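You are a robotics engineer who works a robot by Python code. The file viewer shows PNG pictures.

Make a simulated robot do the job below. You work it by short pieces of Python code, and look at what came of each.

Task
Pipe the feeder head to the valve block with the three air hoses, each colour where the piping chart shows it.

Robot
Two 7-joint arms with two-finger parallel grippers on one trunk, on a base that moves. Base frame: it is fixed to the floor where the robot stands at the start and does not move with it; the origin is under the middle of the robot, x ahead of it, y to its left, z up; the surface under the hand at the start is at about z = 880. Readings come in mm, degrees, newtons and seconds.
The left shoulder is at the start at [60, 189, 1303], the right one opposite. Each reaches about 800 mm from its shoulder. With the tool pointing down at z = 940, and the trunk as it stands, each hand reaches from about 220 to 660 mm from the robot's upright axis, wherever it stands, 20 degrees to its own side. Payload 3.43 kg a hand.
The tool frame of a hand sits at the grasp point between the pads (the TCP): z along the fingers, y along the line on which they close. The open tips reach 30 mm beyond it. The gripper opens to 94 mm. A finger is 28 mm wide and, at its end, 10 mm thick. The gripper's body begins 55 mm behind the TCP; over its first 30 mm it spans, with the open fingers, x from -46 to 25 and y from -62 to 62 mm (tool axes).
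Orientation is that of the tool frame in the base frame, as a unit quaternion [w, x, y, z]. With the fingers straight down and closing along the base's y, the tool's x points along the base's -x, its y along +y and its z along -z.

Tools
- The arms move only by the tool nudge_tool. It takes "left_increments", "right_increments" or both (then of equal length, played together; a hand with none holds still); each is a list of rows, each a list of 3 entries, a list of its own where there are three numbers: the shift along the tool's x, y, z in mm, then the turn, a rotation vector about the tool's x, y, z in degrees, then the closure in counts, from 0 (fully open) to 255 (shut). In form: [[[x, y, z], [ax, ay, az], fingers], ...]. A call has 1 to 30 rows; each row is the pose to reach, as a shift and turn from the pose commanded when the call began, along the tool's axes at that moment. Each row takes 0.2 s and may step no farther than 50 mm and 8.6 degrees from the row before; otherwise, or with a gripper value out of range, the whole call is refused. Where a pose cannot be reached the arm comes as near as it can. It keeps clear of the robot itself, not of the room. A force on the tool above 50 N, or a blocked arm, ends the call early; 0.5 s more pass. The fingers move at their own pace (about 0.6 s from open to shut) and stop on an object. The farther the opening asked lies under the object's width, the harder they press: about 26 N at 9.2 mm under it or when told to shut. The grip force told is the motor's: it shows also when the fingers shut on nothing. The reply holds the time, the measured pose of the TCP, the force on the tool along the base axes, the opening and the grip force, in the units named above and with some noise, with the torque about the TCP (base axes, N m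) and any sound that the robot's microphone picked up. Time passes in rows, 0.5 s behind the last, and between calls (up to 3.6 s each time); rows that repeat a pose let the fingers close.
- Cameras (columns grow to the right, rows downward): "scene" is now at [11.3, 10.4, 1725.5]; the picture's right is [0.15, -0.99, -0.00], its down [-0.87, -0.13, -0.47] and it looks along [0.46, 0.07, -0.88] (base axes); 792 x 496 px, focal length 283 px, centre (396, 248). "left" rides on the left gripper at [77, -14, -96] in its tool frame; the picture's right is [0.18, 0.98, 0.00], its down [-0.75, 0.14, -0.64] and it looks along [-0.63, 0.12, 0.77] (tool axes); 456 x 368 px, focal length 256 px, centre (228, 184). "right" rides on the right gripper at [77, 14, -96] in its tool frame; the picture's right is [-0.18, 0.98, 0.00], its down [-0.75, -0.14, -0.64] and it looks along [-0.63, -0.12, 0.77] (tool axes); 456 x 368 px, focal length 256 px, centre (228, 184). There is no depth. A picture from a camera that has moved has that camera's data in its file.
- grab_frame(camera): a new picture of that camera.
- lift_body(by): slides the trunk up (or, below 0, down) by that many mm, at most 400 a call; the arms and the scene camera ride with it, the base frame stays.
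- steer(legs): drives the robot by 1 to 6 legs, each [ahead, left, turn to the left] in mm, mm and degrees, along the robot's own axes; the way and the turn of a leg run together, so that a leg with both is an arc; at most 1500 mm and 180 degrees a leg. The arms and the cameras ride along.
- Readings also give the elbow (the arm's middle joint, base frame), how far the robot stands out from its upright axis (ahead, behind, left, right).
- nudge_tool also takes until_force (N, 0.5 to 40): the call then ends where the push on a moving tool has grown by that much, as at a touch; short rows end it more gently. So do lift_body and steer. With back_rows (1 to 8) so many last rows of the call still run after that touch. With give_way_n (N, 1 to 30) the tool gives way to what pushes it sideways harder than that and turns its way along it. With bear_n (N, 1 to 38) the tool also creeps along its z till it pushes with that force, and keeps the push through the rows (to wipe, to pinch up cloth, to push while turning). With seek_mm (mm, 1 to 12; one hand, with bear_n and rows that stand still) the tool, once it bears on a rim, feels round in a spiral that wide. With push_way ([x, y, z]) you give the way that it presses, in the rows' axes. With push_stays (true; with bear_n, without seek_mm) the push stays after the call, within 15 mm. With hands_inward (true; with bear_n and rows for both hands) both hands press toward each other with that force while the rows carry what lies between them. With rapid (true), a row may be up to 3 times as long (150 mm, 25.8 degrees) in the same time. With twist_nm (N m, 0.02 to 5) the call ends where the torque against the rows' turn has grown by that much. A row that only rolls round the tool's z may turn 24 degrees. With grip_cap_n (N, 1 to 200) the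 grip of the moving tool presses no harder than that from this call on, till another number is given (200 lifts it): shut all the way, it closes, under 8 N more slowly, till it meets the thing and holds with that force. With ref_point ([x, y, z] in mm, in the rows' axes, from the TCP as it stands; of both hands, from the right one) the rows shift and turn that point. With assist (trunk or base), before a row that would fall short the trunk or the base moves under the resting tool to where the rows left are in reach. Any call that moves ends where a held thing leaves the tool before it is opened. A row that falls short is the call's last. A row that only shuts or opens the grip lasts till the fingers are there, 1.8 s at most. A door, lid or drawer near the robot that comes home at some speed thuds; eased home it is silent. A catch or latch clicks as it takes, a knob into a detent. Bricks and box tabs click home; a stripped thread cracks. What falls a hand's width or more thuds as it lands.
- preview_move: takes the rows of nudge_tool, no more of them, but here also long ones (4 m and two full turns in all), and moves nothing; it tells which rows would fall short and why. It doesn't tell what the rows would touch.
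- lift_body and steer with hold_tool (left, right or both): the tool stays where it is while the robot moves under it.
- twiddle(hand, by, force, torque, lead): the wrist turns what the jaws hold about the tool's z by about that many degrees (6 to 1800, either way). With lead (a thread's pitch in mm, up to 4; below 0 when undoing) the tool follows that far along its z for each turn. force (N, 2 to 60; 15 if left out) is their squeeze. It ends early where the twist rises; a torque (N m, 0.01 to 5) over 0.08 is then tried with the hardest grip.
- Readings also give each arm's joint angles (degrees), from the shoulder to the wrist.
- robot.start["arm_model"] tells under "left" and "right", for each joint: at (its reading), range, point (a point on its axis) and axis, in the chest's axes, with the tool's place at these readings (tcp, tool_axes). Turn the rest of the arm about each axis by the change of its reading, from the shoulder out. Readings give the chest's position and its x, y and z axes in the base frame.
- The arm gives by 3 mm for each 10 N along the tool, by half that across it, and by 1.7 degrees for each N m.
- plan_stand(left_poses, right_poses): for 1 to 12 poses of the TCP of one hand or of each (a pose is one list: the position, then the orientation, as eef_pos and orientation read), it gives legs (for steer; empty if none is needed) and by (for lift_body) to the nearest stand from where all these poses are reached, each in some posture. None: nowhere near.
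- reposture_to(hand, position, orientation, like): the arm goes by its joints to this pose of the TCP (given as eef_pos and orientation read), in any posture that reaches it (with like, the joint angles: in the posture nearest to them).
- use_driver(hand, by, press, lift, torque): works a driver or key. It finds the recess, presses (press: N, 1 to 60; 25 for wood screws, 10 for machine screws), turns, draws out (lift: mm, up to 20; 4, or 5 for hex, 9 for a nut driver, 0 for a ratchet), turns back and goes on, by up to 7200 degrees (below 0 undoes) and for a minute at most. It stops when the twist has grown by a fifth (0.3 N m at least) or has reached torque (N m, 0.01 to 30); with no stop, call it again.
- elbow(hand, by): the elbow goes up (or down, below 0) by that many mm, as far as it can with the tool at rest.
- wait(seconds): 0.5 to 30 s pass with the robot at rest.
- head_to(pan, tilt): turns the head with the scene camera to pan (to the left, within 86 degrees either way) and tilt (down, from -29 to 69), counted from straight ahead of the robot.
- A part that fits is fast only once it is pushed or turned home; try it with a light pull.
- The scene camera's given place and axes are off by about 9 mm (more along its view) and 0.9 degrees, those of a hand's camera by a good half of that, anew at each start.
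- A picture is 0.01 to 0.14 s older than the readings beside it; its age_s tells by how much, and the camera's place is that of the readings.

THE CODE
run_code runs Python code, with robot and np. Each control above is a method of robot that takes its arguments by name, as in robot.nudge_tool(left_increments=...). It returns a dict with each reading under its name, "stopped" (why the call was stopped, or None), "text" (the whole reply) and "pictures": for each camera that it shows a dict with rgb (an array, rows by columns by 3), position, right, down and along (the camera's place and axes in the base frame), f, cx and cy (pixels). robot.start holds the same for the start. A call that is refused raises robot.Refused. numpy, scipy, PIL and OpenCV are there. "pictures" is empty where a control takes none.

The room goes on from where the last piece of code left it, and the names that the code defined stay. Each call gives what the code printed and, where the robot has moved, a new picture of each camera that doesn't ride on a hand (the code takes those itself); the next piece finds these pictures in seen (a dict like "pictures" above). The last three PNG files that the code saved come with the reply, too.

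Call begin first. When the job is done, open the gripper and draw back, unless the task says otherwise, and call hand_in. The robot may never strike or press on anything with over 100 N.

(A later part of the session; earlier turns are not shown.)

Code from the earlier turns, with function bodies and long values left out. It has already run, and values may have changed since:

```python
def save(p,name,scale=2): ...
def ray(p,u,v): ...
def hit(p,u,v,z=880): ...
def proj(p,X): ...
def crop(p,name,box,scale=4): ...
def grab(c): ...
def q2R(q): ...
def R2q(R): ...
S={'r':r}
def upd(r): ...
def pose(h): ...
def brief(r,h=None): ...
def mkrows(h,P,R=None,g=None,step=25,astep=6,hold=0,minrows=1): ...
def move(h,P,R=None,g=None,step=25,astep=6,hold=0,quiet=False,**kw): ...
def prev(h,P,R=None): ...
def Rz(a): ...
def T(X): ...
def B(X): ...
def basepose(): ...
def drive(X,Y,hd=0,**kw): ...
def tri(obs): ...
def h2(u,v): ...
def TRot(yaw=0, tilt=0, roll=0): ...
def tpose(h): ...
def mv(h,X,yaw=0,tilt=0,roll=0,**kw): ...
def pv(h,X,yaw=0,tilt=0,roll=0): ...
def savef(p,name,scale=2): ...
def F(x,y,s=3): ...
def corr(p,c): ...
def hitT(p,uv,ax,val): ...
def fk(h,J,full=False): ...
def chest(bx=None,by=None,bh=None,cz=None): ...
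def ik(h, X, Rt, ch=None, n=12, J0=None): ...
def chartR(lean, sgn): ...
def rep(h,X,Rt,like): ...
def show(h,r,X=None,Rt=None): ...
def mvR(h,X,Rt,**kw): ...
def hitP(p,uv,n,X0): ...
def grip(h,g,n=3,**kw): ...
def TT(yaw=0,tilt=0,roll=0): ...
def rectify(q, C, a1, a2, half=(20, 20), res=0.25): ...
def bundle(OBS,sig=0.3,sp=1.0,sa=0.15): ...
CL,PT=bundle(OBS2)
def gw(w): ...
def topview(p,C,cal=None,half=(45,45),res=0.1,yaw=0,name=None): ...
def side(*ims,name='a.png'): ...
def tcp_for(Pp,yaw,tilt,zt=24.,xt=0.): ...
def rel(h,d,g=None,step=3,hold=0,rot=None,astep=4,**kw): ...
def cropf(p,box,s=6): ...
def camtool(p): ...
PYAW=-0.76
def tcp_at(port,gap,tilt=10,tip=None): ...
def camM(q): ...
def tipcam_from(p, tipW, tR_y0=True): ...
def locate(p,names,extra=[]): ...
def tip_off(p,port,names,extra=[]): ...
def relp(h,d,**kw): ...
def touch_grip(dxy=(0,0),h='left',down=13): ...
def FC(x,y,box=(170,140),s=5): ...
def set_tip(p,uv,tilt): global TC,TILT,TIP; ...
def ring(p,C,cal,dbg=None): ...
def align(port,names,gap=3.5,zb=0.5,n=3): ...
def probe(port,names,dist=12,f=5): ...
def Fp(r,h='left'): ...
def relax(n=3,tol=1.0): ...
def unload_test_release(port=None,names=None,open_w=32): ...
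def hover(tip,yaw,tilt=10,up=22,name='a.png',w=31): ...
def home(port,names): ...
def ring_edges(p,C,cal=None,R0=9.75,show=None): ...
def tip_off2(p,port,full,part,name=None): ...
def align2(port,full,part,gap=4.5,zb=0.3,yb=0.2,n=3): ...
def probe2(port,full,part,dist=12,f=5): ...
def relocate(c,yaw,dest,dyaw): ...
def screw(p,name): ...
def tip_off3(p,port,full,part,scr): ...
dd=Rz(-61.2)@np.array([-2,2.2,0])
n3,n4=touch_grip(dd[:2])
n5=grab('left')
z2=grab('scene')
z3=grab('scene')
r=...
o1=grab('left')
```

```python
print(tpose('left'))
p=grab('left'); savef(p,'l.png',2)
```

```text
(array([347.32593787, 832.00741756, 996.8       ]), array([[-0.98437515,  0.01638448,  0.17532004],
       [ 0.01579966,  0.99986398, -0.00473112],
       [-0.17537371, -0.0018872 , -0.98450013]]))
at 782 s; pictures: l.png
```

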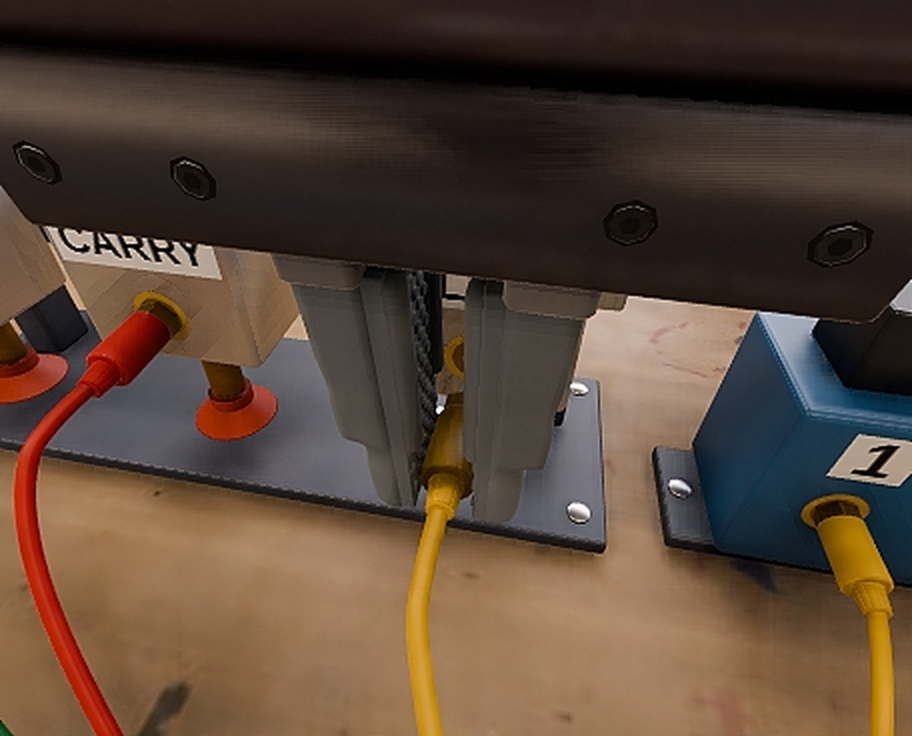

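```python
d=align2('BLOW',[],['CARRY','V1'],gap=4,zb=0.2,yb=0.2)
print(d)
p=grab('left'); savef(p,'l.png',2)
```

```text
part CARRY 64 [-0.5   0.3   9.84]
 part V1 64 [-0.18  0.87 10.22]
 shift [ 0.16 -0.37  0.32 -0.06 -0.02  0.04] res [ 0.01 -0.03 -0.01  0.03]
 tip [380.7 828.3 975.3] to port (in, left, up) [12.8  0.8 -0.2]
left T [356.2 830.8 996.5]  F [-0.2 -0.3 -1.2] M [-0.02 -0.04 -0.01] w 12.9 gf 26.2 J [4, 54, 18, 67, 2, 31, -7]
 part CARRY 62 [-1.26  0.73  9.94]
 part V1 65 [ 0.57  1.13 10.25]
 shift [ 0.87 -0.3  -0.07 -0.01 -0.02 -0.01] res [-0.01  0.    0.    0.01]
 tip [389.  828.5 974. ] to port (in, left, up) [4.5 0.5 1.1]
left T [358.5 831.3 995.3]  F [ 0.4 -0.5 -1.2] M [0.01 0.   0.  ] w 12.9 gf 26.1 J [4, 54, 18, 67, 2, 31, -7]
 part CARRY 64 [ 1.49 -1.93  9.74]
 part V1 64 [-0.87 -1.74 10.12]
 shift [-1.07  0.14 -0.6  -0.07  0.02  0.07] res [ 0.02 -0.05 -0.01  0.03]
 tip [389.5 829.  974.2] to port (in, left, up) [4.  0.  0.8]
left T [359.1 831.6 997.3]  F [ 0.2  0.7 -0.5] M [-0.   -0.02  0.02] w 12.9 gf 26.0 J [4, 54, 18, 67, 2, 31, -7]
 part CARRY 63 [-0.12 -0.52  9.8 ]
 part V1 65 [ 0.82 -0.03 10.27]
 shift [ 0.47  0.23 -0.8  -0.02 -0.    0.04] res [-0.   -0.02  0.01  0.02]
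 tip [390.1 829.4 976. ] to port (in, left, up) [ 3.4 -0.4 -0.9]
[ 3.43754211 -0.41240748 -0.94267617]
at 785 s; pictures: scene, l.png
```

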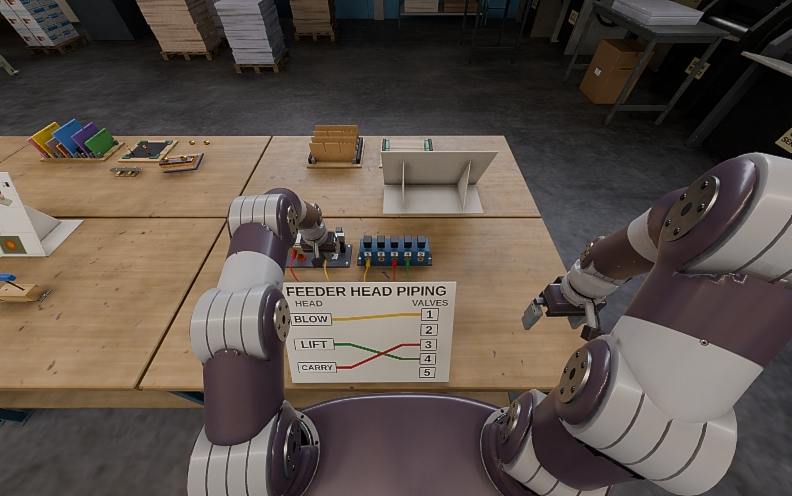

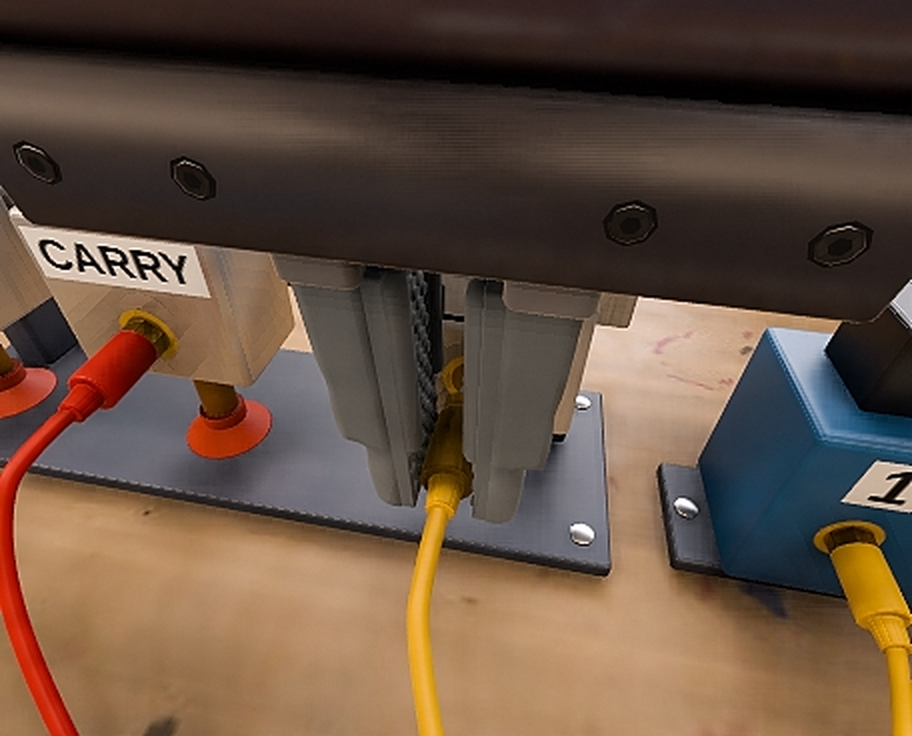

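```python
r=relp('left',[0,-0.4,-0.8],hold=2)
d,q=tip_off2(grab('left'),'BLOW',[],['CARRY','V1'])
if abs(d[1])<0.8 and abs(d[2])<0.8:
    d,p=probe2('BLOW',[],['CARRY','V1']); savef(p,'l.png',2); print(Fp(S['r']))
```

```text
left T [357.4 830.2 997.7]  F [-0.   0.1 -0.3] M [ 0.01 -0.06  0.03] w 12.9 gf 26.2 J [4, 54, 18, 66, 2, 32, -7]
 part CARRY 64 [ 1.55 -1.29  9.76]
 part V1 64 [-0.29 -0.3  10.17]
 shift [-0.84  0.26  0.03 -0.12 -0.01  0.15] res [ 0.03 -0.08 -0.03  0.07]
 tip [389.4 828.6 974.9] to port (in, left, up) [4.1 0.3 0.2]
left T [362.9 830.4 998.2]  F [-0.2  1.4  0.2] M [-0.01 -0.03  0.02] w 12.9 gf 25.9 J [4, 56, 17, 65, 1, 33, -6]
STOPPED stopped in row 12 (left hand): the force on the tool changed by as much as was asked; the commanded pose now lies on the row's line, as far along as the tool got
  >> ["stopped in row 12 (left hand): the force on the tool changed by as much as was asked; the commanded pose now lies on the row's line, as far along as the tool got"]
 part CARRY 63 [ 0.4  -1.06  9.77]
 part V1 65 [-1.07 -0.29 10.22]
 shift [-0.63 -0.5  -0.   -0.12 -0.    0.09] res [ 0.02 -0.06 -0.03  0.06]
 tip [395.8 828.8 975.6] to port (in, left, up) [-2.3  0.1 -0.5]
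[-0.19755123  1.40034764  0.2       ]
at 788 s; pictures: scene, l.png
```

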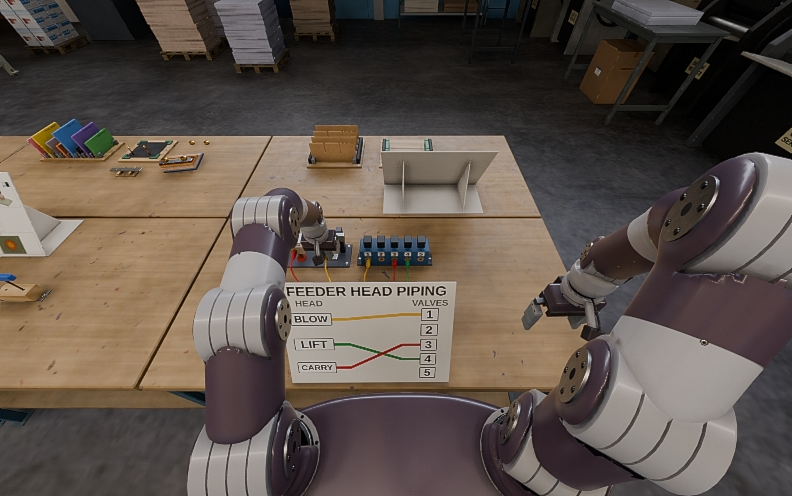

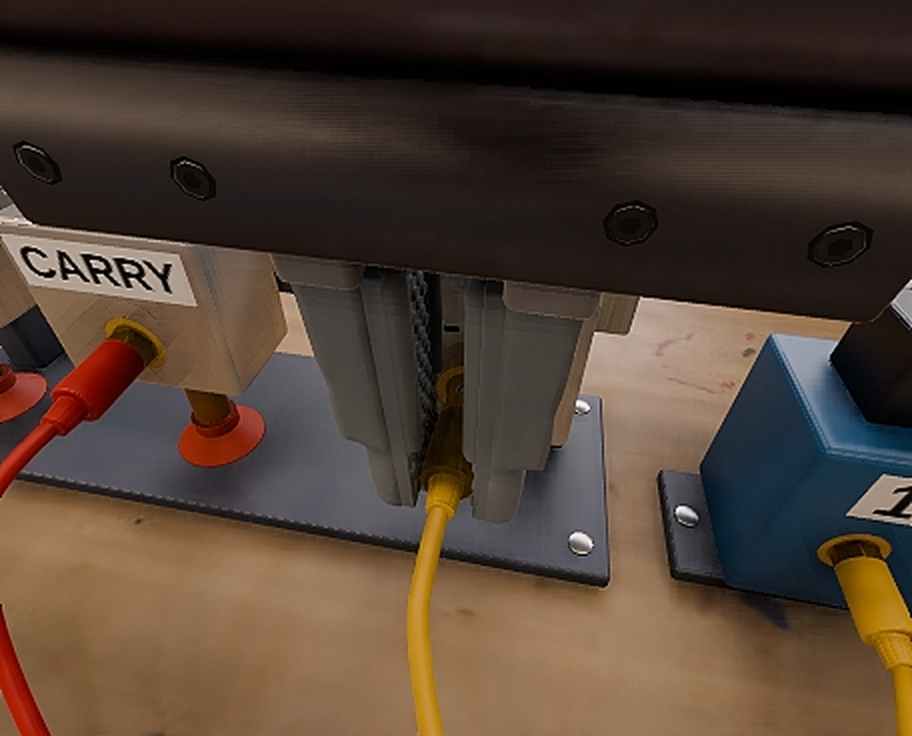

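```python
r=relp('left',[0,0.4,0],hold=2)
d,p=probe2('BLOW',[],['CARRY','V1'],dist=6,f=6); savef(p,'l.png',2); print(Fp(S['r']))
```

```text
left T [362.9 830.4 998.1]  F [-0.8  0.8  1.6] M [ 0.04 -0.05  0.06] w 12.9 gf 26.7 J [4, 56, 17, 65, 2, 33, -6]
left T [362.4 830.5 998.2]  F [-0.2  1.1  0.8] M [-0.01 -0.01  0.07] w 12.9 gf 25.7 J [4, 56, 17, 64, 1, 33, -6]
STOPPED stopped in row 5 (left hand): the force on the tool changed by as much as was asked; the commanded pose now lies on the row's line, as far along as the tool got
  >> ["stopped in row 5 (left hand): the force on the tool changed by as much as was asked; the commanded pose now lies on the row's line, as far along as the tool got"]
 part CARRY 63 [-0.9   0.62  9.89]
 part V1 66 [ 0.24  1.78 10.29]
 shift [ 0.49 -0.47  0.42 -0.09 -0.03  0.08] res [ 0.01 -0.04 -0.02  0.05]
 tip [396.4 828.7 975.6] to port (in, left, up) [-2.9  0.2 -0.5]
[-0.21010387  1.08436911  0.8       ]
at 791 s; pictures: scene, l.png
```

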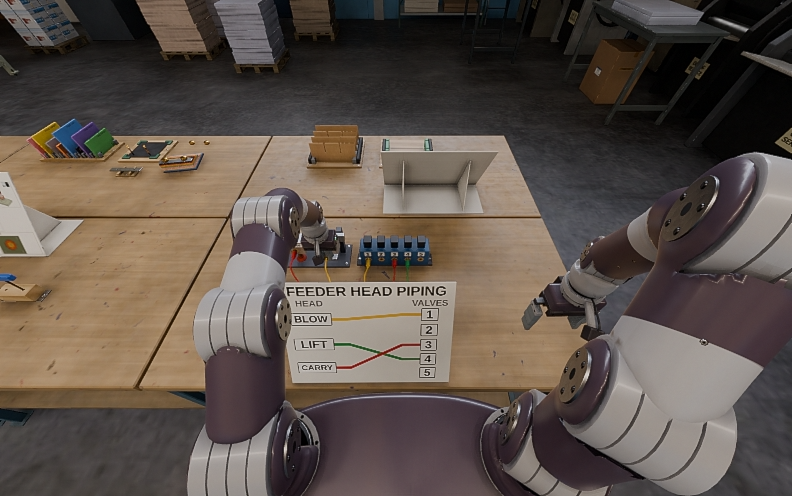

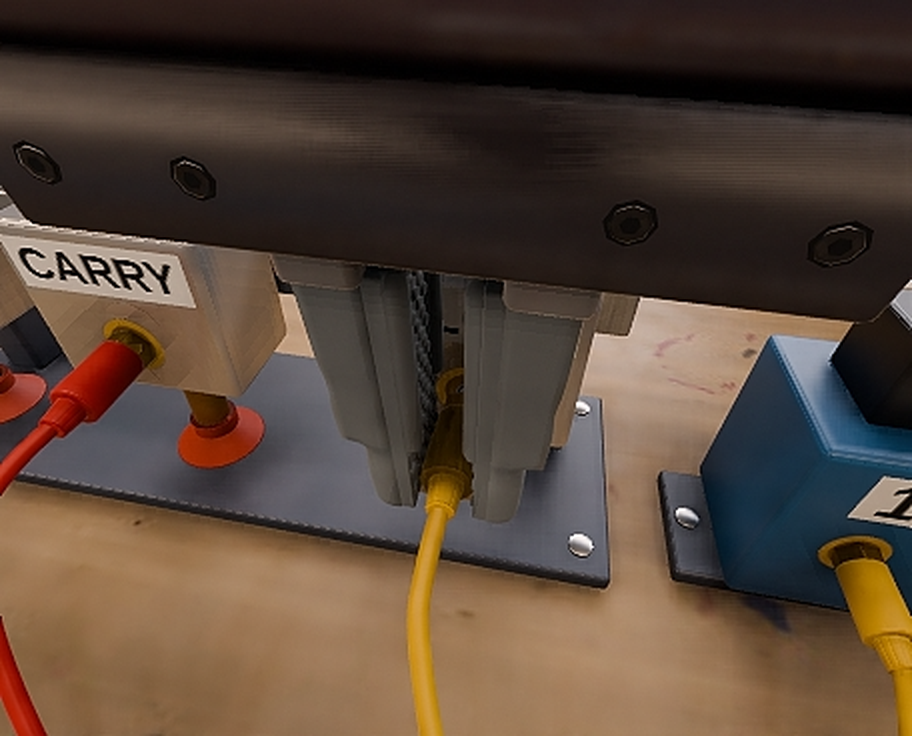

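```python
r=relp('left',[9,0.3,0],step=0.6,until_force=15,hold=2)
print('snap' in r['text'])
p=grab('left'); d,q=tip_off2(p,'BLOW',[],['CARRY','V1']); savef(p,'l.png',2); print(Fp(r))
```

```text
left T [369.3 830.4 997.4]  F [-9.3 -0.9  3.2] M [-0.04  0.13 -0.04] w 12.9 gf 26.2 J [4, 58, 15, 62, 2, 36, -6]
  >> ['heard: snap']
True
 part CARRY 64 [ 1.2  -0.38  9.78]
 part V1 66 [ 1.1   0.13 10.27]
 shift [-0.05  0.84 -0.14 -0.02 -0.01  0.08] res [ 0.01 -0.03  0.    0.03]
 tip [401.5 828.5 975.5] to port (in, left, up) [-8.   0.3 -0.4]
[-9.3050529  -1.05132799  3.22      ]
at 795 s; pictures: scene, l.png
```

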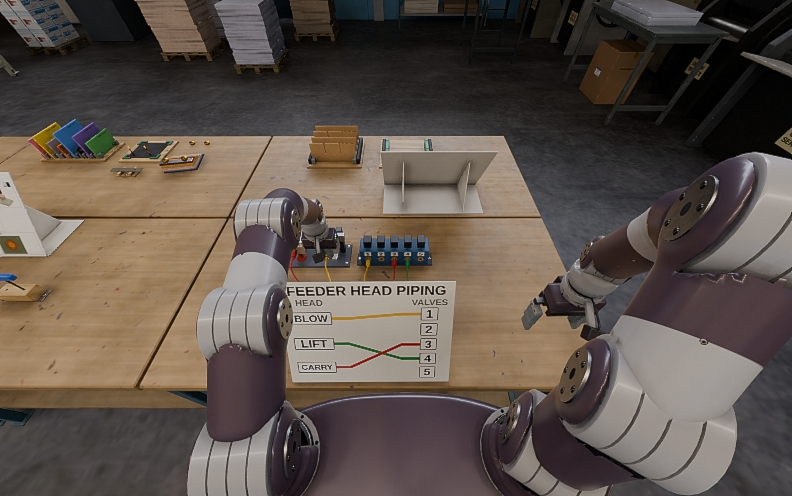

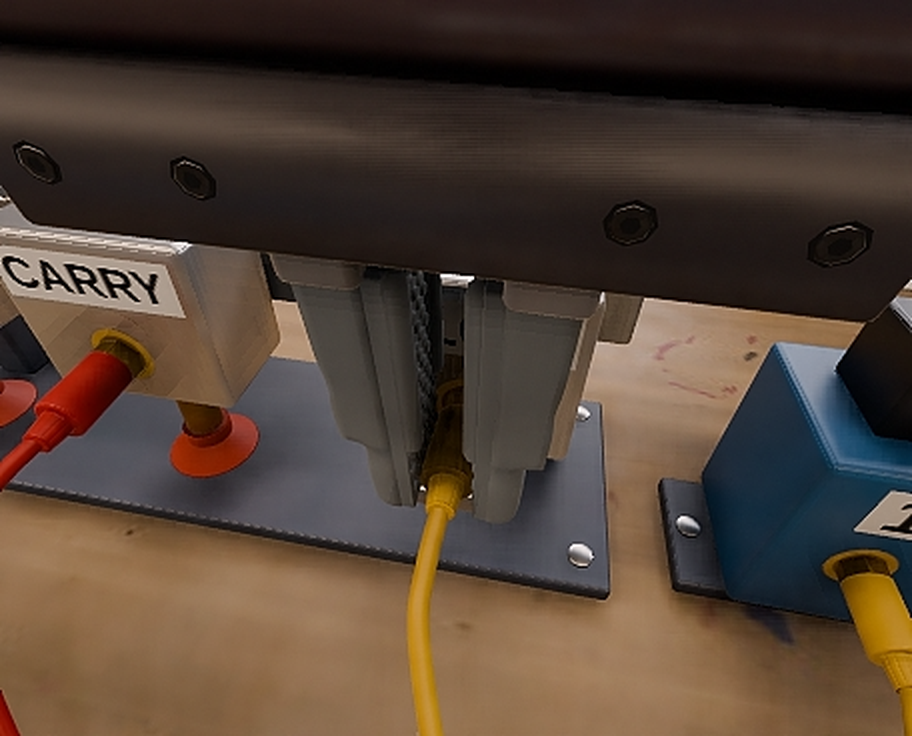

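```python
ok=unload_test_release(); print(ok)
p=grab('left'); savef(p,'l.png',2)
```

```text
left T [369.4 830.3 997.2]  F [-1.1  0.8  0.2] M [0.05 0.01 0.  ] w 12.9 gf 26.0 J [4, 57, 16, 63, 1, 35, -6]
left T [369.3 830.3 997.2]  F [ 2.1  1.  -0.1] M [ 0.04 -0.02  0.  ] w 12.9 gf 26.5 J [4, 57, 16, 63, 1, 34, -6]
PULL [ 2.1  1.  -0.1]
left T [369.3 830.3 997.1]  F [ 2.2  1.  -0.4] M [ 0.04 -0.02  0.05] w 12.9 gf 25.2 J [4, 57, 16, 63, 1, 34, -6]
left T [367.5 829.6 996.6]  F [ 0.7  0.2 -0. ] M [ 0.03 -0.01  0.03] w 32.1 gf 0.2 J [4, 57, 16, 63, 1, 34, -6]
left T [ 363.4  830.8 1033.2]  F [-0.8 -0.2  0.6] M [-0.   -0.02 -0.02] w 32.1 gf 0.0 J [4, 52, 16, 66, 1, 36, -6]
True
at 802 s; pictures: scene, l.png
```

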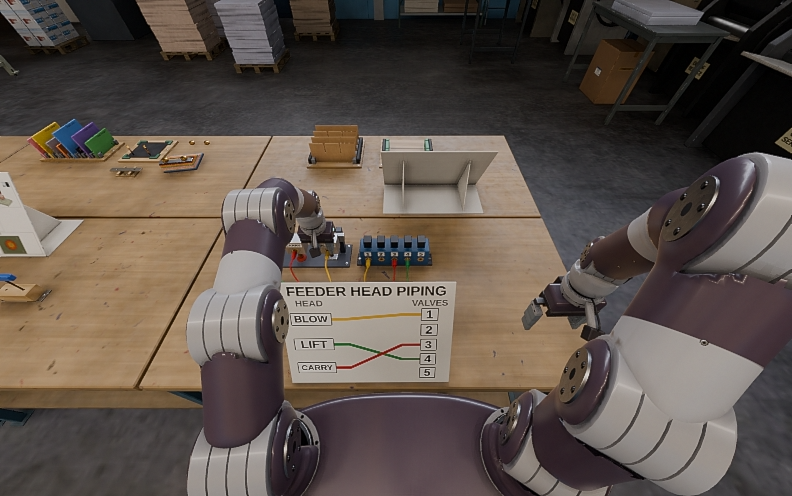

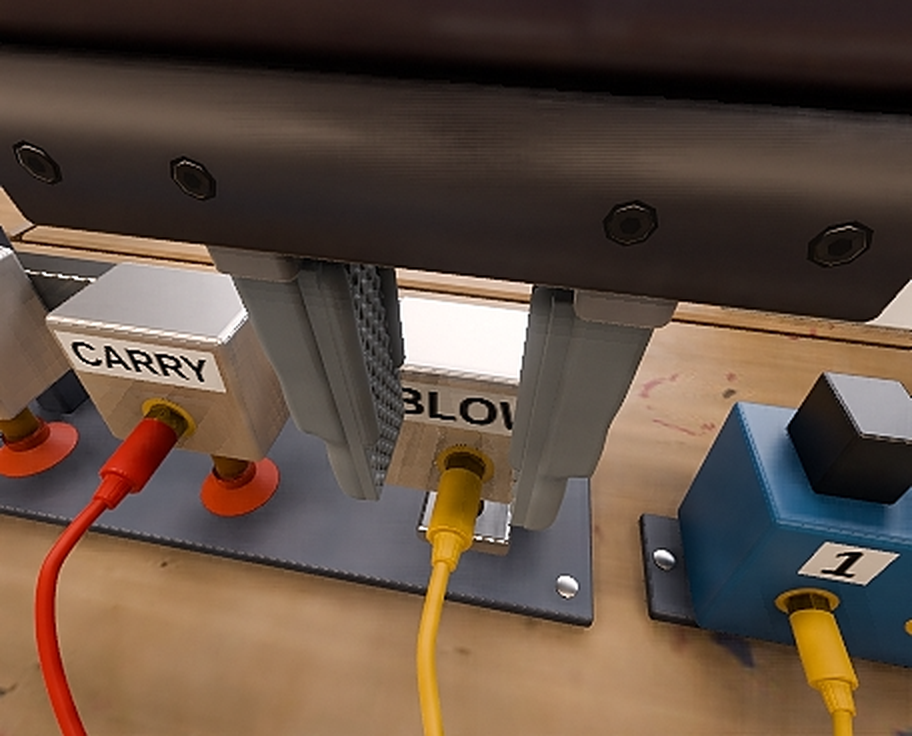

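```python
r=rel('left',[-10,0,80],step=8,until_force=8)
print(tpose('right'), S['r']['right_joint angles'])
```

```text
left T [ 354.2  830.2 1112.1]  F [-0.1 -0.   0.1] M [ 0.01  0.01 -0.02] w 32.1 gf 0.0 J [4, 42, 14, 71, 1, 43, -6]
(array([  66.91415509,  265.81338538, 1135.7       ]), array([[-0.99994387, -0.01059524,  0.        ],
       [-0.01059524,  0.99994387,  0.        ],
       [ 0.        ,  0.        , -1.        ]])) [31.9, 7.4, 16.7, 126.3, 0.1, 29.6, -32.4]
at 806 s; pictures: scene
```

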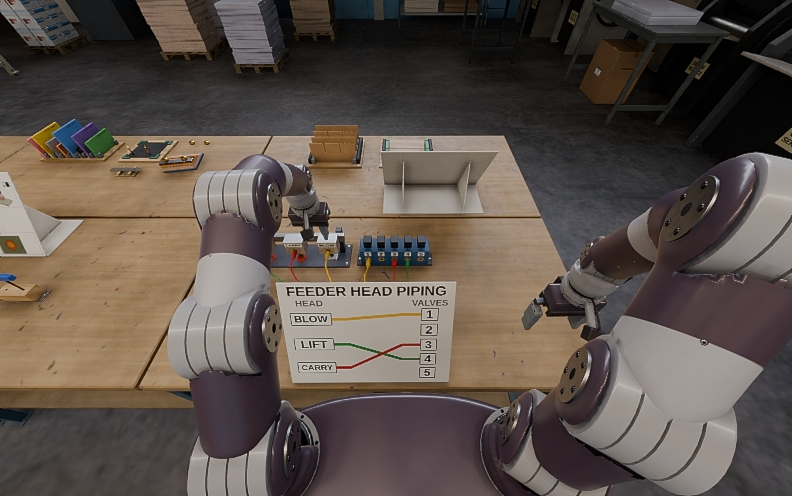

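```python
r=mv('right',[250,280,1135],yaw=40,tilt=10,step=25)
r=mv('right',[285,340,1085],yaw=82,tilt=22,step=20)
pr=grab('right'); savef(pr,'r.png',2)
pl=grab('left'); savef(pl,'l.png',2)
```

```text
right T [ 249.8  279.6 1133.6] err [-0.2 -0.4 -1.4] aerr [ 0.  -0.1  0.1] F [ 0.1 -1.3 -0.8] w 94.3 gf 0.0 J [22, 30, 11, 95, 14, 40, -72]
right T [ 286.   340.6 1084.4] err [ 1.   0.6 -0.6] aerr [-0.1  0.3 -0.4] F [0.1 0.2 0.4] w 94.3 gf 0.1 J [19, 43, 12, 81, 28, 52, -119]
at 810 s; pictures: scene, r.png, l.png
```

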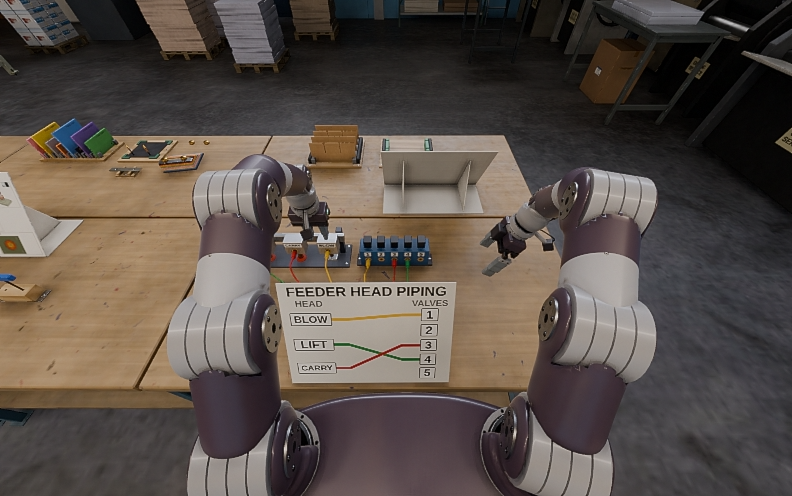

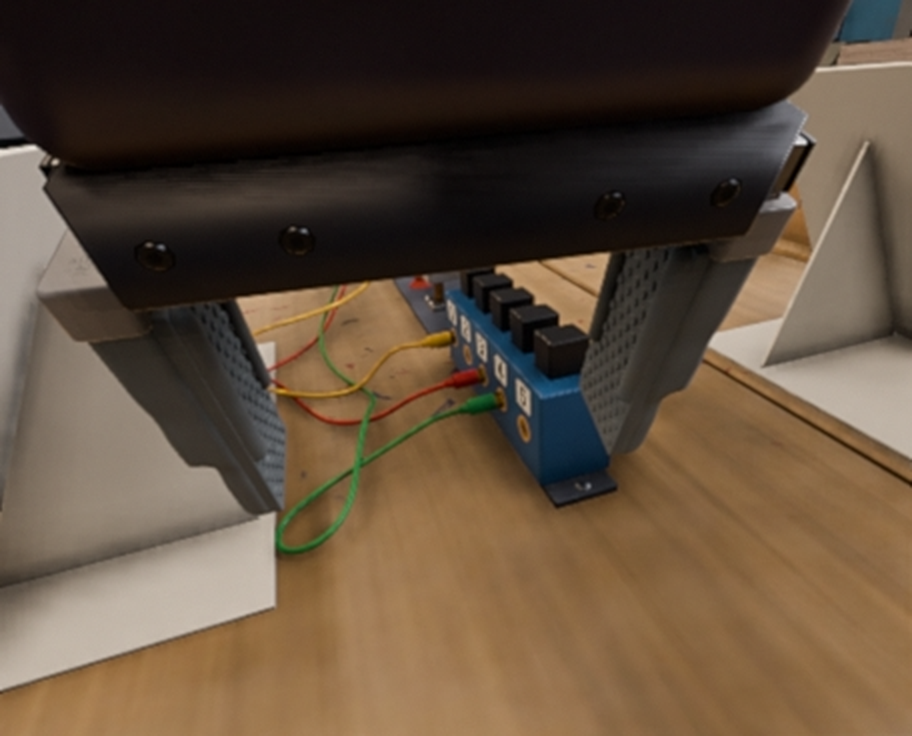

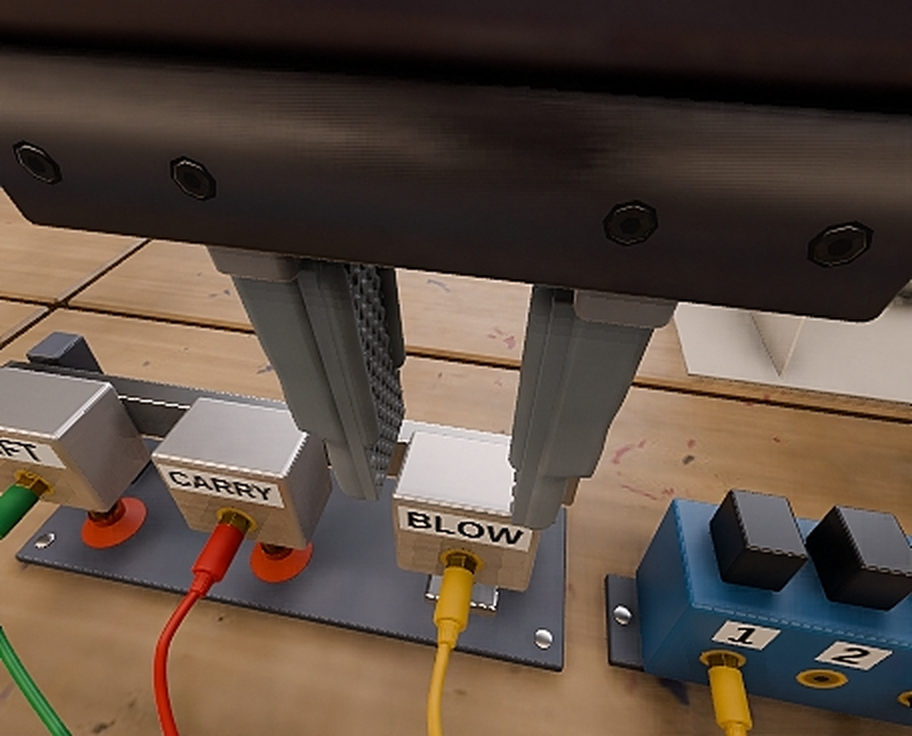

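```python
r=mv('right',[255,365,1075],yaw=90,tilt=32,step=15,until_force=6)
pr=grab('right'); savef(pr,'r.png',2)
r=mv('left',[330,900,1130],yaw=-50,tilt=10,g=0,step=15,until_force=6)
pl=grab('left'); savef(pl,'l.png',2)
```

```text
right T [ 254.6  364.1 1077.1] err [-0.4 -0.9  2.1] aerr [0.2 0.1 0.5] F [ 0.1 -0.2  0. ] w 94.3 gf 0.1 J [21, 45, 12, 87, 37, 56, -137]
left T [ 330.8  902.  1131.5] err [0.8 2.  1.5] aerr [-0.5 -0.   0.2] F [0.8 0.2 0.2] w 93.8 gf 0.1 J [16, 40, 15, 68, 12, 53, -73]
at 816 s; pictures: scene, r.png, l.png
```

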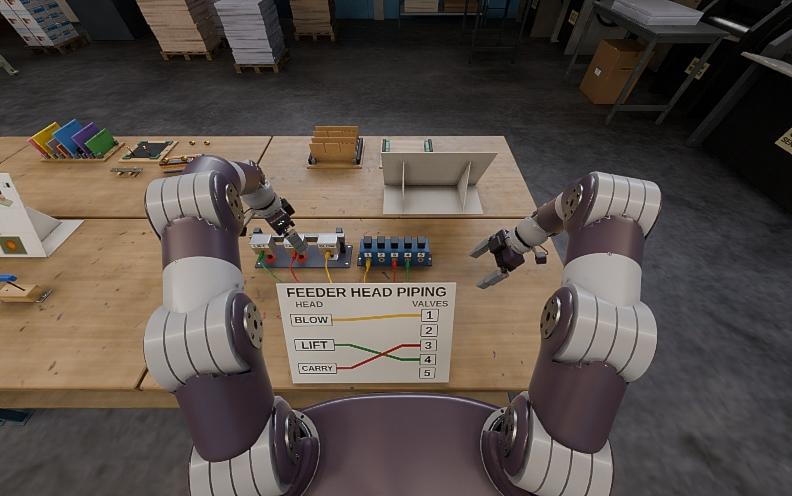

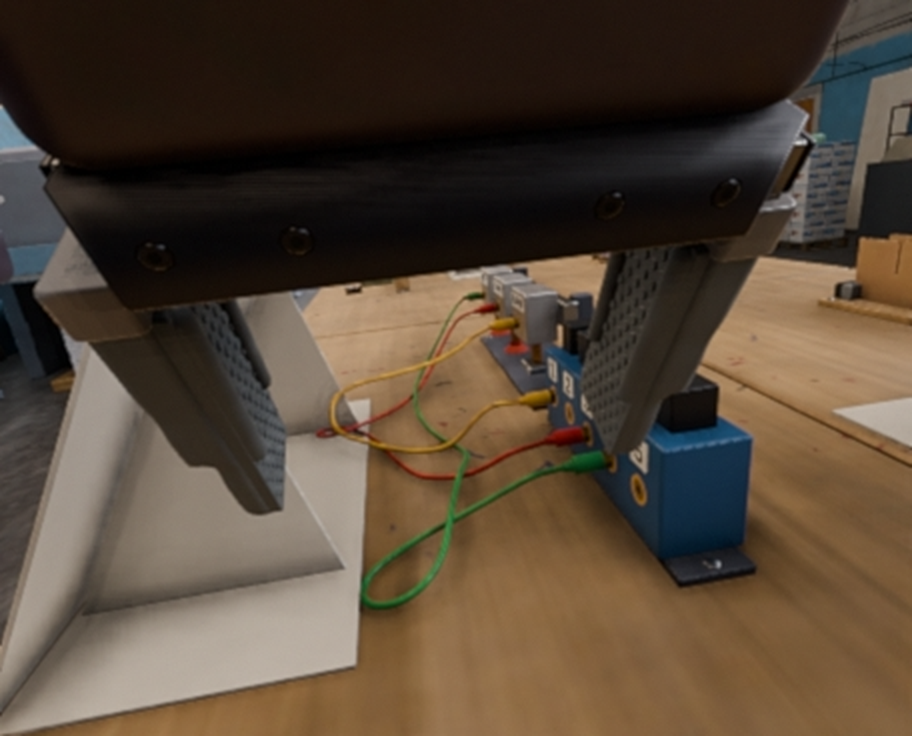

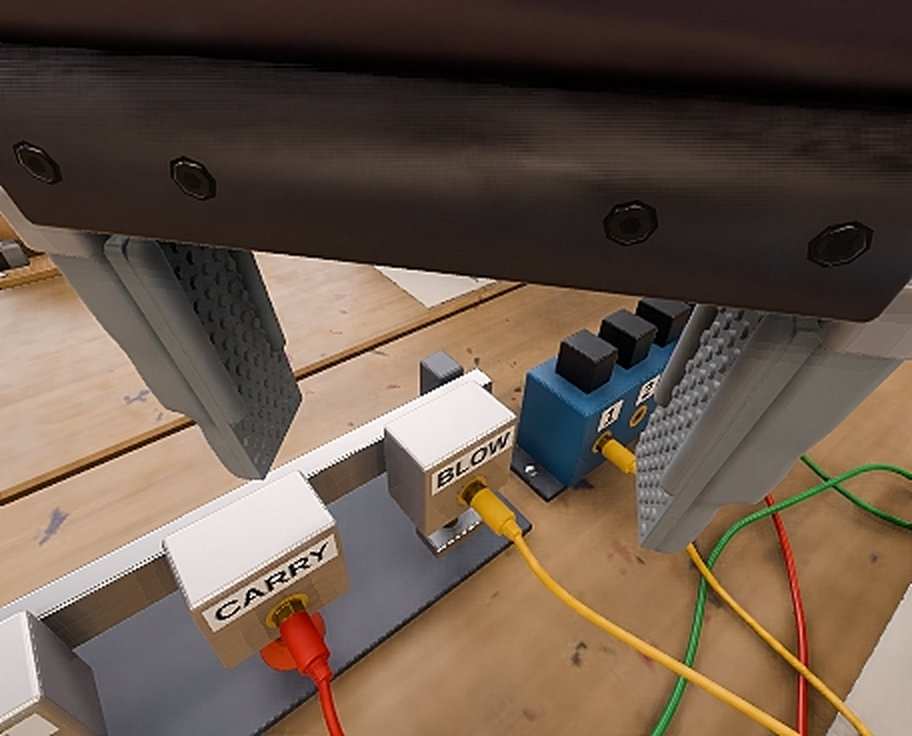

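```python
r=mv('right',[240,300,1085],yaw=65,tilt=22,step=20)
r=mv('left',[330,880,1135],yaw=0,tilt=10,step=20)
r=upd(robot.lift_body(by=115)); print(r['stopped'], tpose('left')[0], tpose('right')[0])
r=drive(-400,600)
print(tpose('left')[0], tpose('right')[0])
```

```text
right T [ 240.2  299.9 1084.8] err [ 0.2 -0.1 -0.2] aerr [ 0.2 -0.1 -0. ] F [ 0.3 -0.3  0.3] w 94.3 gf 0.1 J [26, 36, 14, 96, 36, 40, -120]
left T [ 328.9  879.  1135.5] err [-1.1 -1.   0.5] aerr [ 0.2  0.2 -0.1] F [-0.6  0.7  0. ] w 93.8 gf 0.0 J [10, 35, 18, 75, 2, 43, -12]
None [ 329.9920015   878.36887408 1248.5       ] [ 239.30245505  299.70916737 1199.4       ]
base [-4.026e+02  6.029e+02  1.000e-01] None [596.0, 250.0, 337.0, 432.0]
[ 157.23779258  878.18638488 1249.        ] [  68.30729037  301.04844142 1200.        ]
at 823 s; pictures: scene
```

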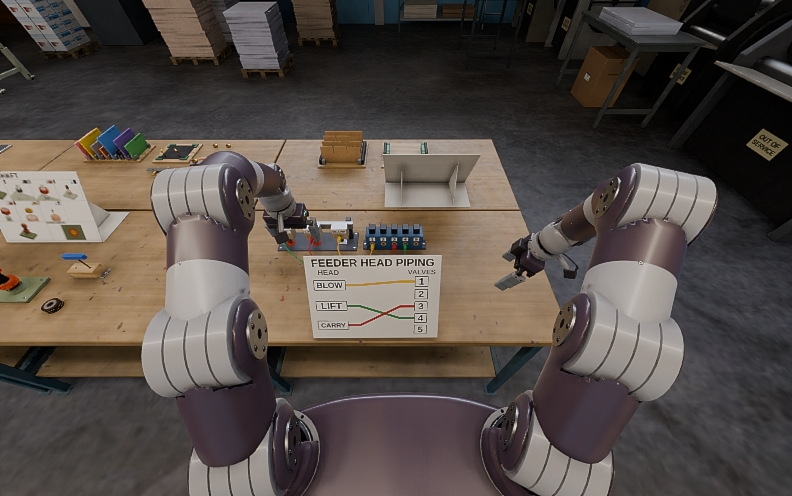

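```python
ps=grab('scene'); crop(ps,290,210,470,350,'c.png',5) if False else None
r=mv('left',[-20,850,1240],yaw=0,tilt=20,step=20)
r=mv('left',[-40,700,1150],yaw=0,tilt=30,step=20,until_force=8)
r=upd(robot.lift_body(by=-115)); print(r['stopped'], tpose('left')[0], tpose('right')[0])
pl=grab('left'); savef(pl,'l.png',2)
```

```text
left T [ -19.5  851.4 1241.7] err [0.5 1.4 1.7] aerr [0.2 0.1 0.1] F [0.7 0.9 0.3] w 93.8 gf 0.2 J [13, -7, 42, 116, 26, 10, -38]
left T [ -40.7  697.1 1148.8] err [-0.7 -2.9 -1.2] aerr [-0.1 -0.1 -0. ] F [ 0.8 -0.7  0. ] w 93.8 gf 0.0 J [-25, -4, 68, 108, 31, -24, -8]
None [ -39.60545881  699.60143484 1035.1       ] [  69.95606546  301.08769305 1085.6       ]
at 837 s; pictures: scene, l.png
```

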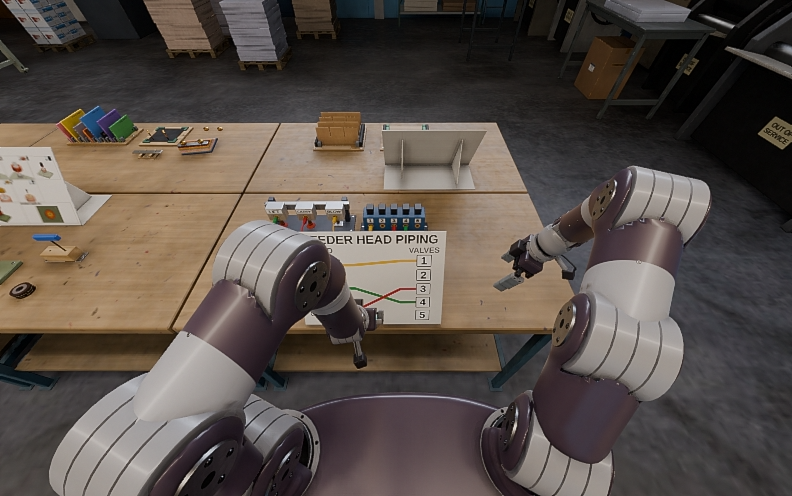

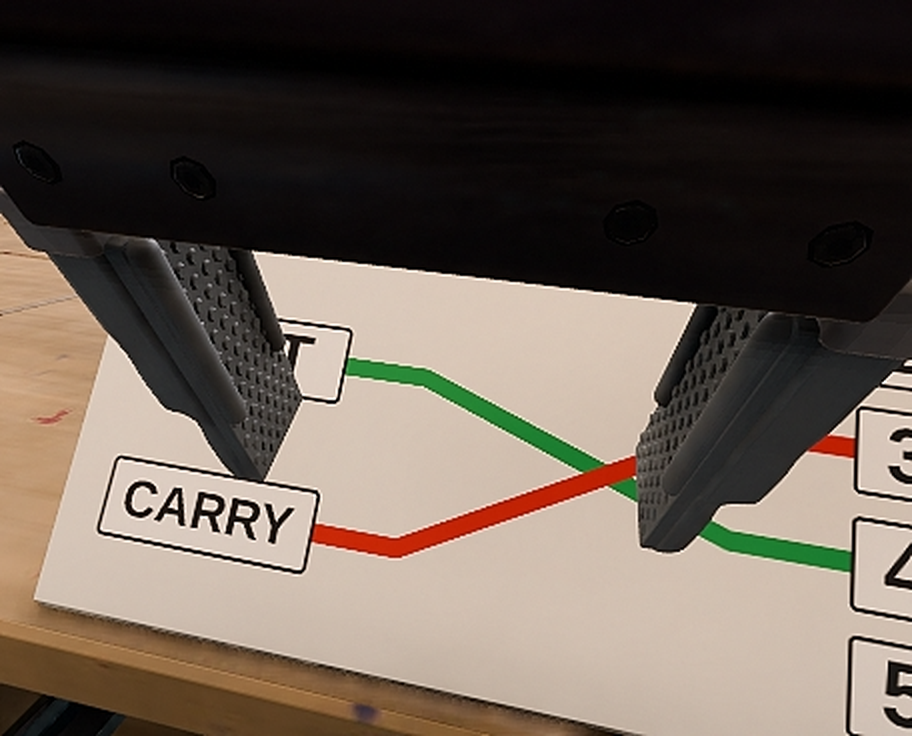

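```python
q=corr(pl,CL)
for uv in [(35,601),(300,662),(615,735)]:
    print(hitT(q,F(uv[0],uv[1],2),2,884).round(1))
r=mv('left',[-40,674,932],yaw=0,tilt=30,step=10,until_force=6)
print(ik('right',[235,340,1075],TT(75,30)) if False else '')
r=mv('right',[225,345,1075],yaw=72,tilt=30,step=15)
pl=grab('left'); savef(pl,'l.png',2)
pr=grab('right'); savef(pr,'r.png',2)
```

```text
[ 10.3 888.4 884. ]
[  8.5 758.8 884. ]
[  6.5 626.6 884. ]
left T [-40.2 673.6 931.3] err [-0.2 -0.4 -0.7] aerr [0.  0.2 0.2] F [-0.2 -0.3 -1. ] w 93.8 gf 0.1 J [-30, 19, 77, 86, 29, -31, 2]

right T [ 187.   334.8 1077.5] err [-38.  -10.2   2.5] aerr [-2.   0.8 -1.8] F [ 0.  -0.1 -0.7] w 94.3 gf 0.0 J [19, 58, 5, 66, 34, 56, -110]
  >> ['right hand out of reach, approached as far as the arm can: row 9 (row 9: joint 6 at its end (1 is at the shoulder); short by 11.0 mm and 1.0 degrees)']
at 844 s; pictures: scene, l.png, r.png
```

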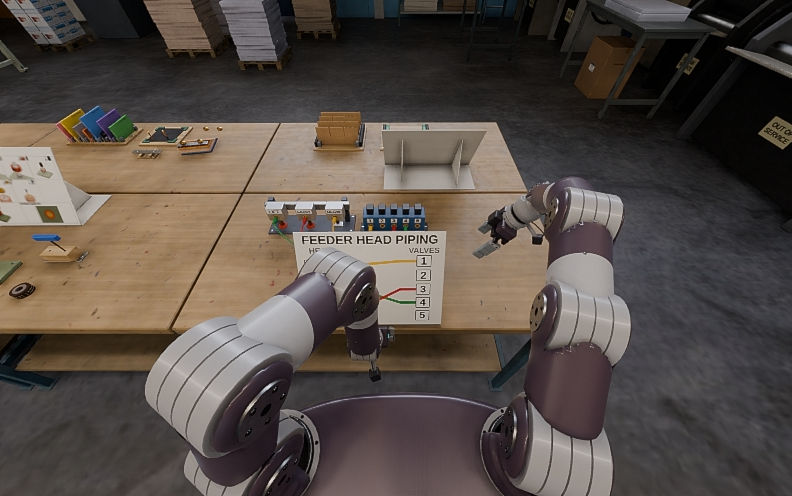

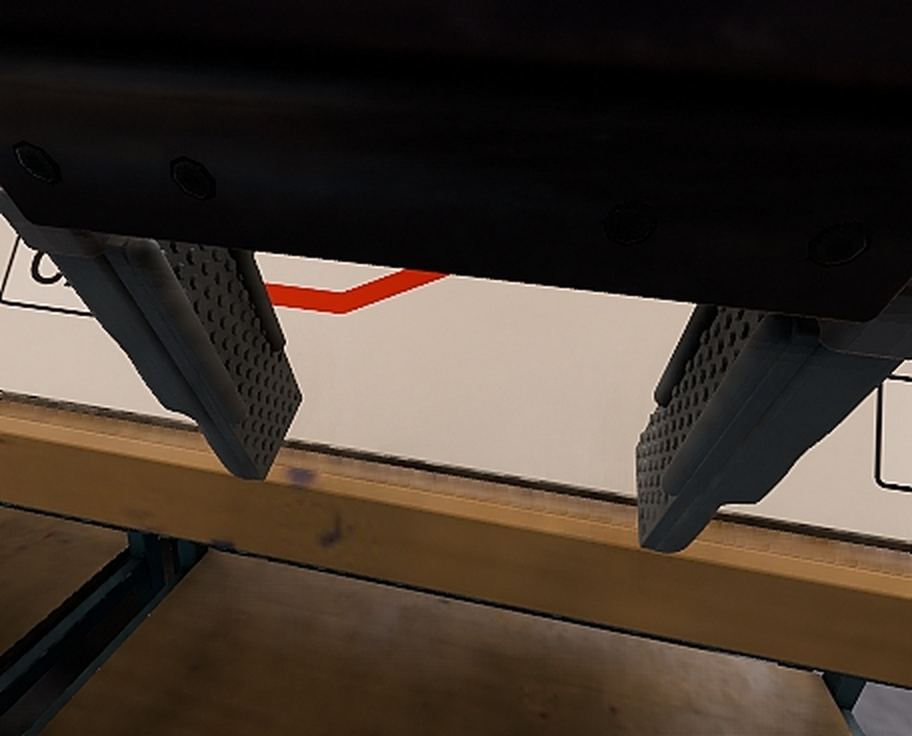

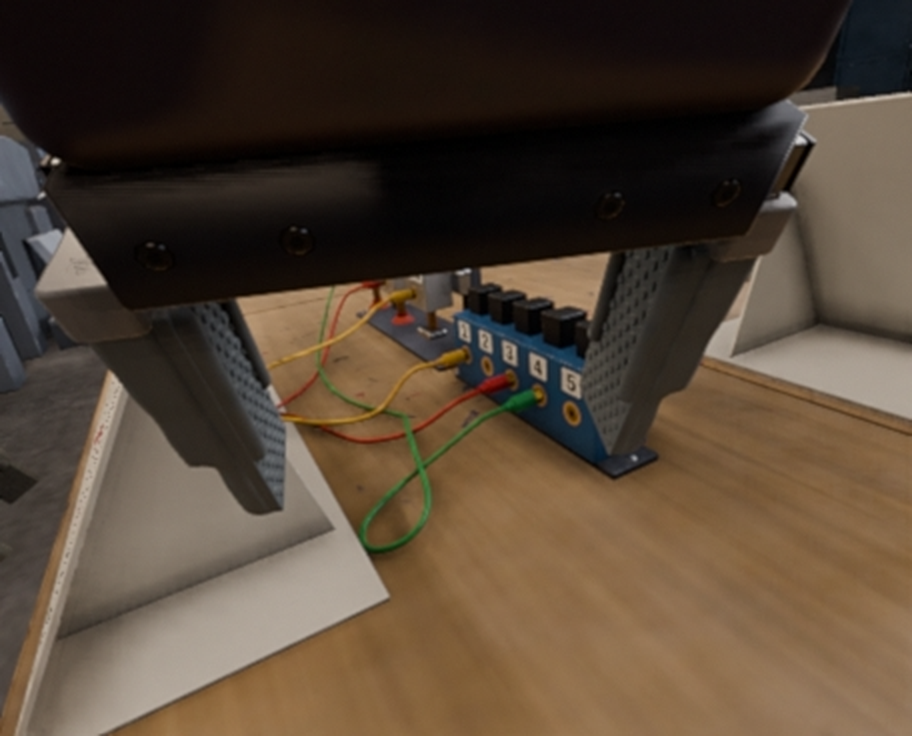

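```python
r=mv('left',[-15,678,931],yaw=-0.8,tilt=30,step=5,until_force=4)
r=rel('left',[45,0,0],step=2,until_force=7,hold=2)
pl=grab('left'); savef(pl,'l.png',2)
pr=grab('right'); savef(pr,'r.png',2)
```

```text
left T [-13.3 677.5 932.2] err [ 1.7 -0.5  1.2] aerr [ 0.  -0.2 -0.2] F [-1.3  0.6 -0.2] w 93.8 gf 0.0 J [-26, 21, 75, 83, 26, -29, -1]
left T [  1.4 678.2 932.6]  F [ 0.4 -0.2 -0.7] M [ 0.02 -0.   -0.01] w 93.8 gf 0.1 J [-25, 22, 73, 82, 26, -28, -3]
STOPPED stopped in row 10 (left hand): the force on the tool changed by as much as was asked; the commanded pose now lies on the row's line, as far along as the tool got
  >> ["stopped in row 10 (left hand): the force on the tool changed by as much as was asked; the commanded pose now lies on the row's line, as far along as the tool got"]
at 848 s; pictures: scene, l.png, r.png
```

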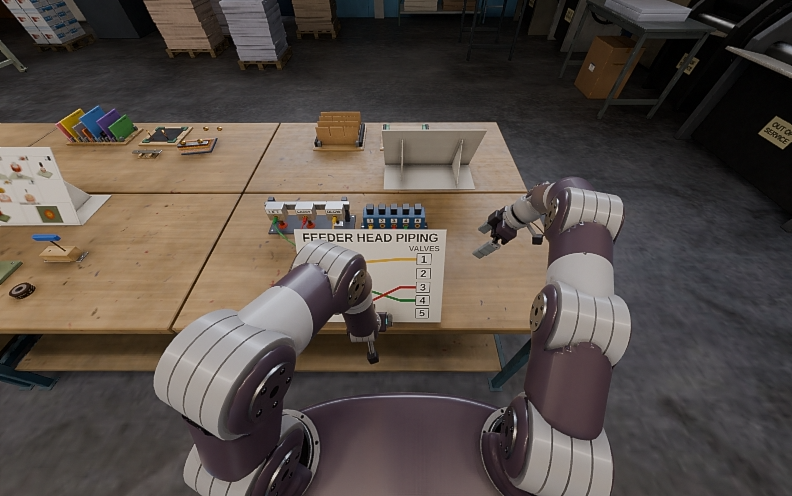

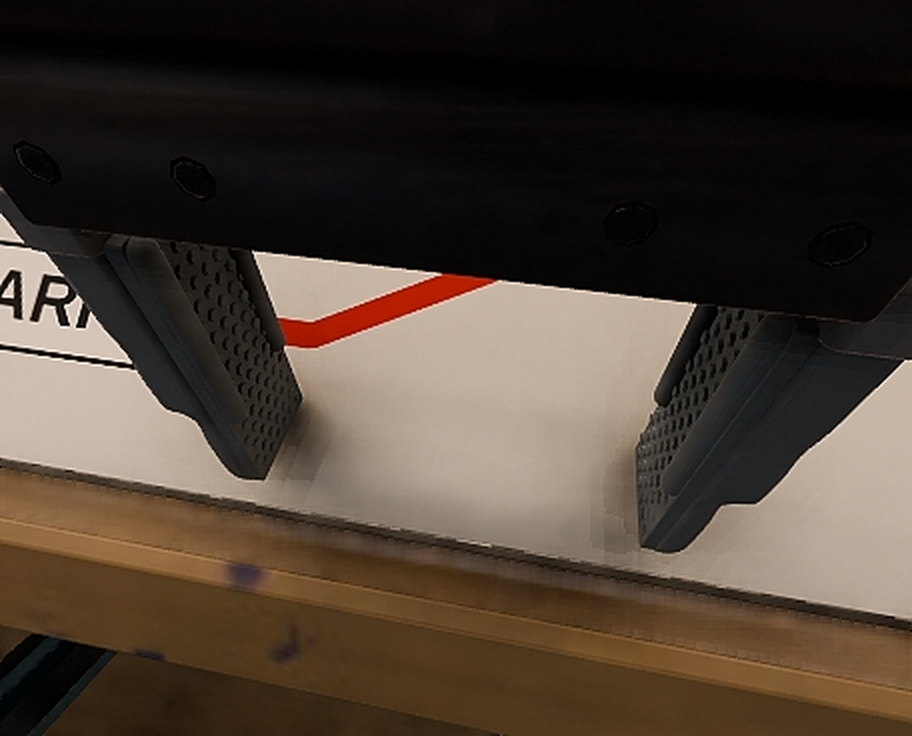

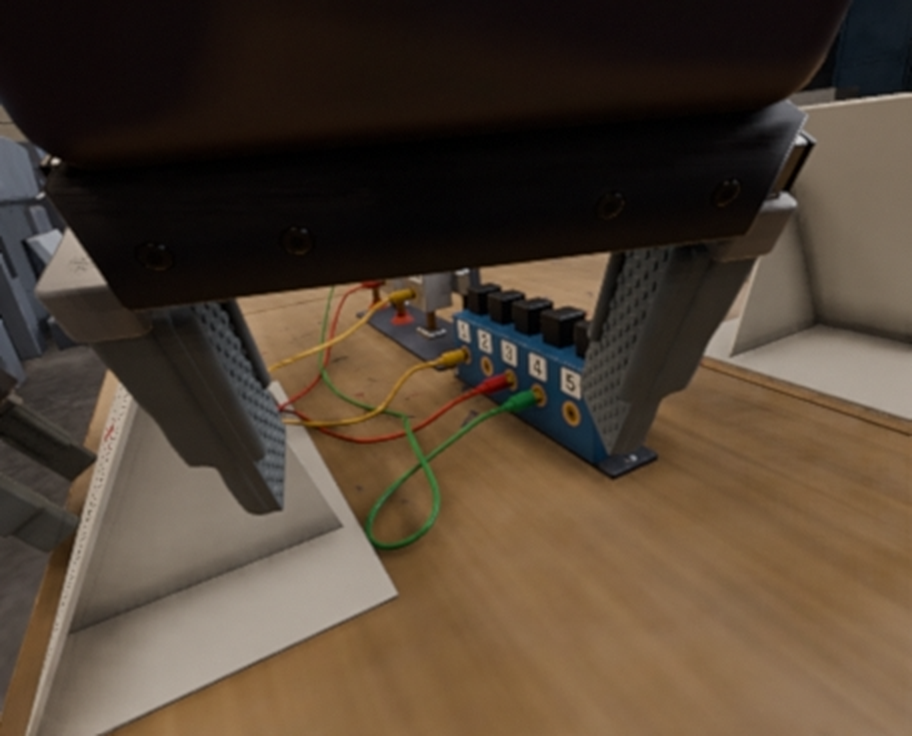

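```python
r=rel('left',[30,0,2],step=1.5,until_force=10,hold=2)
pl=grab('left'); savef(pl,'l.png',2)
pr=grab('right'); savef(pr,'r.png',2)
```

```text
left T [ 10.2 679.  933.7]  F [ 0.5 -0.1 -0.1] M [ 0.04 -0.02 -0.01] w 93.8 gf 0.1 J [-24, 24, 72, 80, 26, -26, -4]
STOPPED stopped in row 9 (left hand): the force on the tool changed by as much as was asked; the commanded pose now lies on the row's line, as far along as the tool got
  >> ["stopped in row 9 (left hand): the force on the tool changed by as much as was asked; the commanded pose now lies on the row's line, as far along as the tool got"]
at 850 s; pictures: scene, l.png, r.png
```

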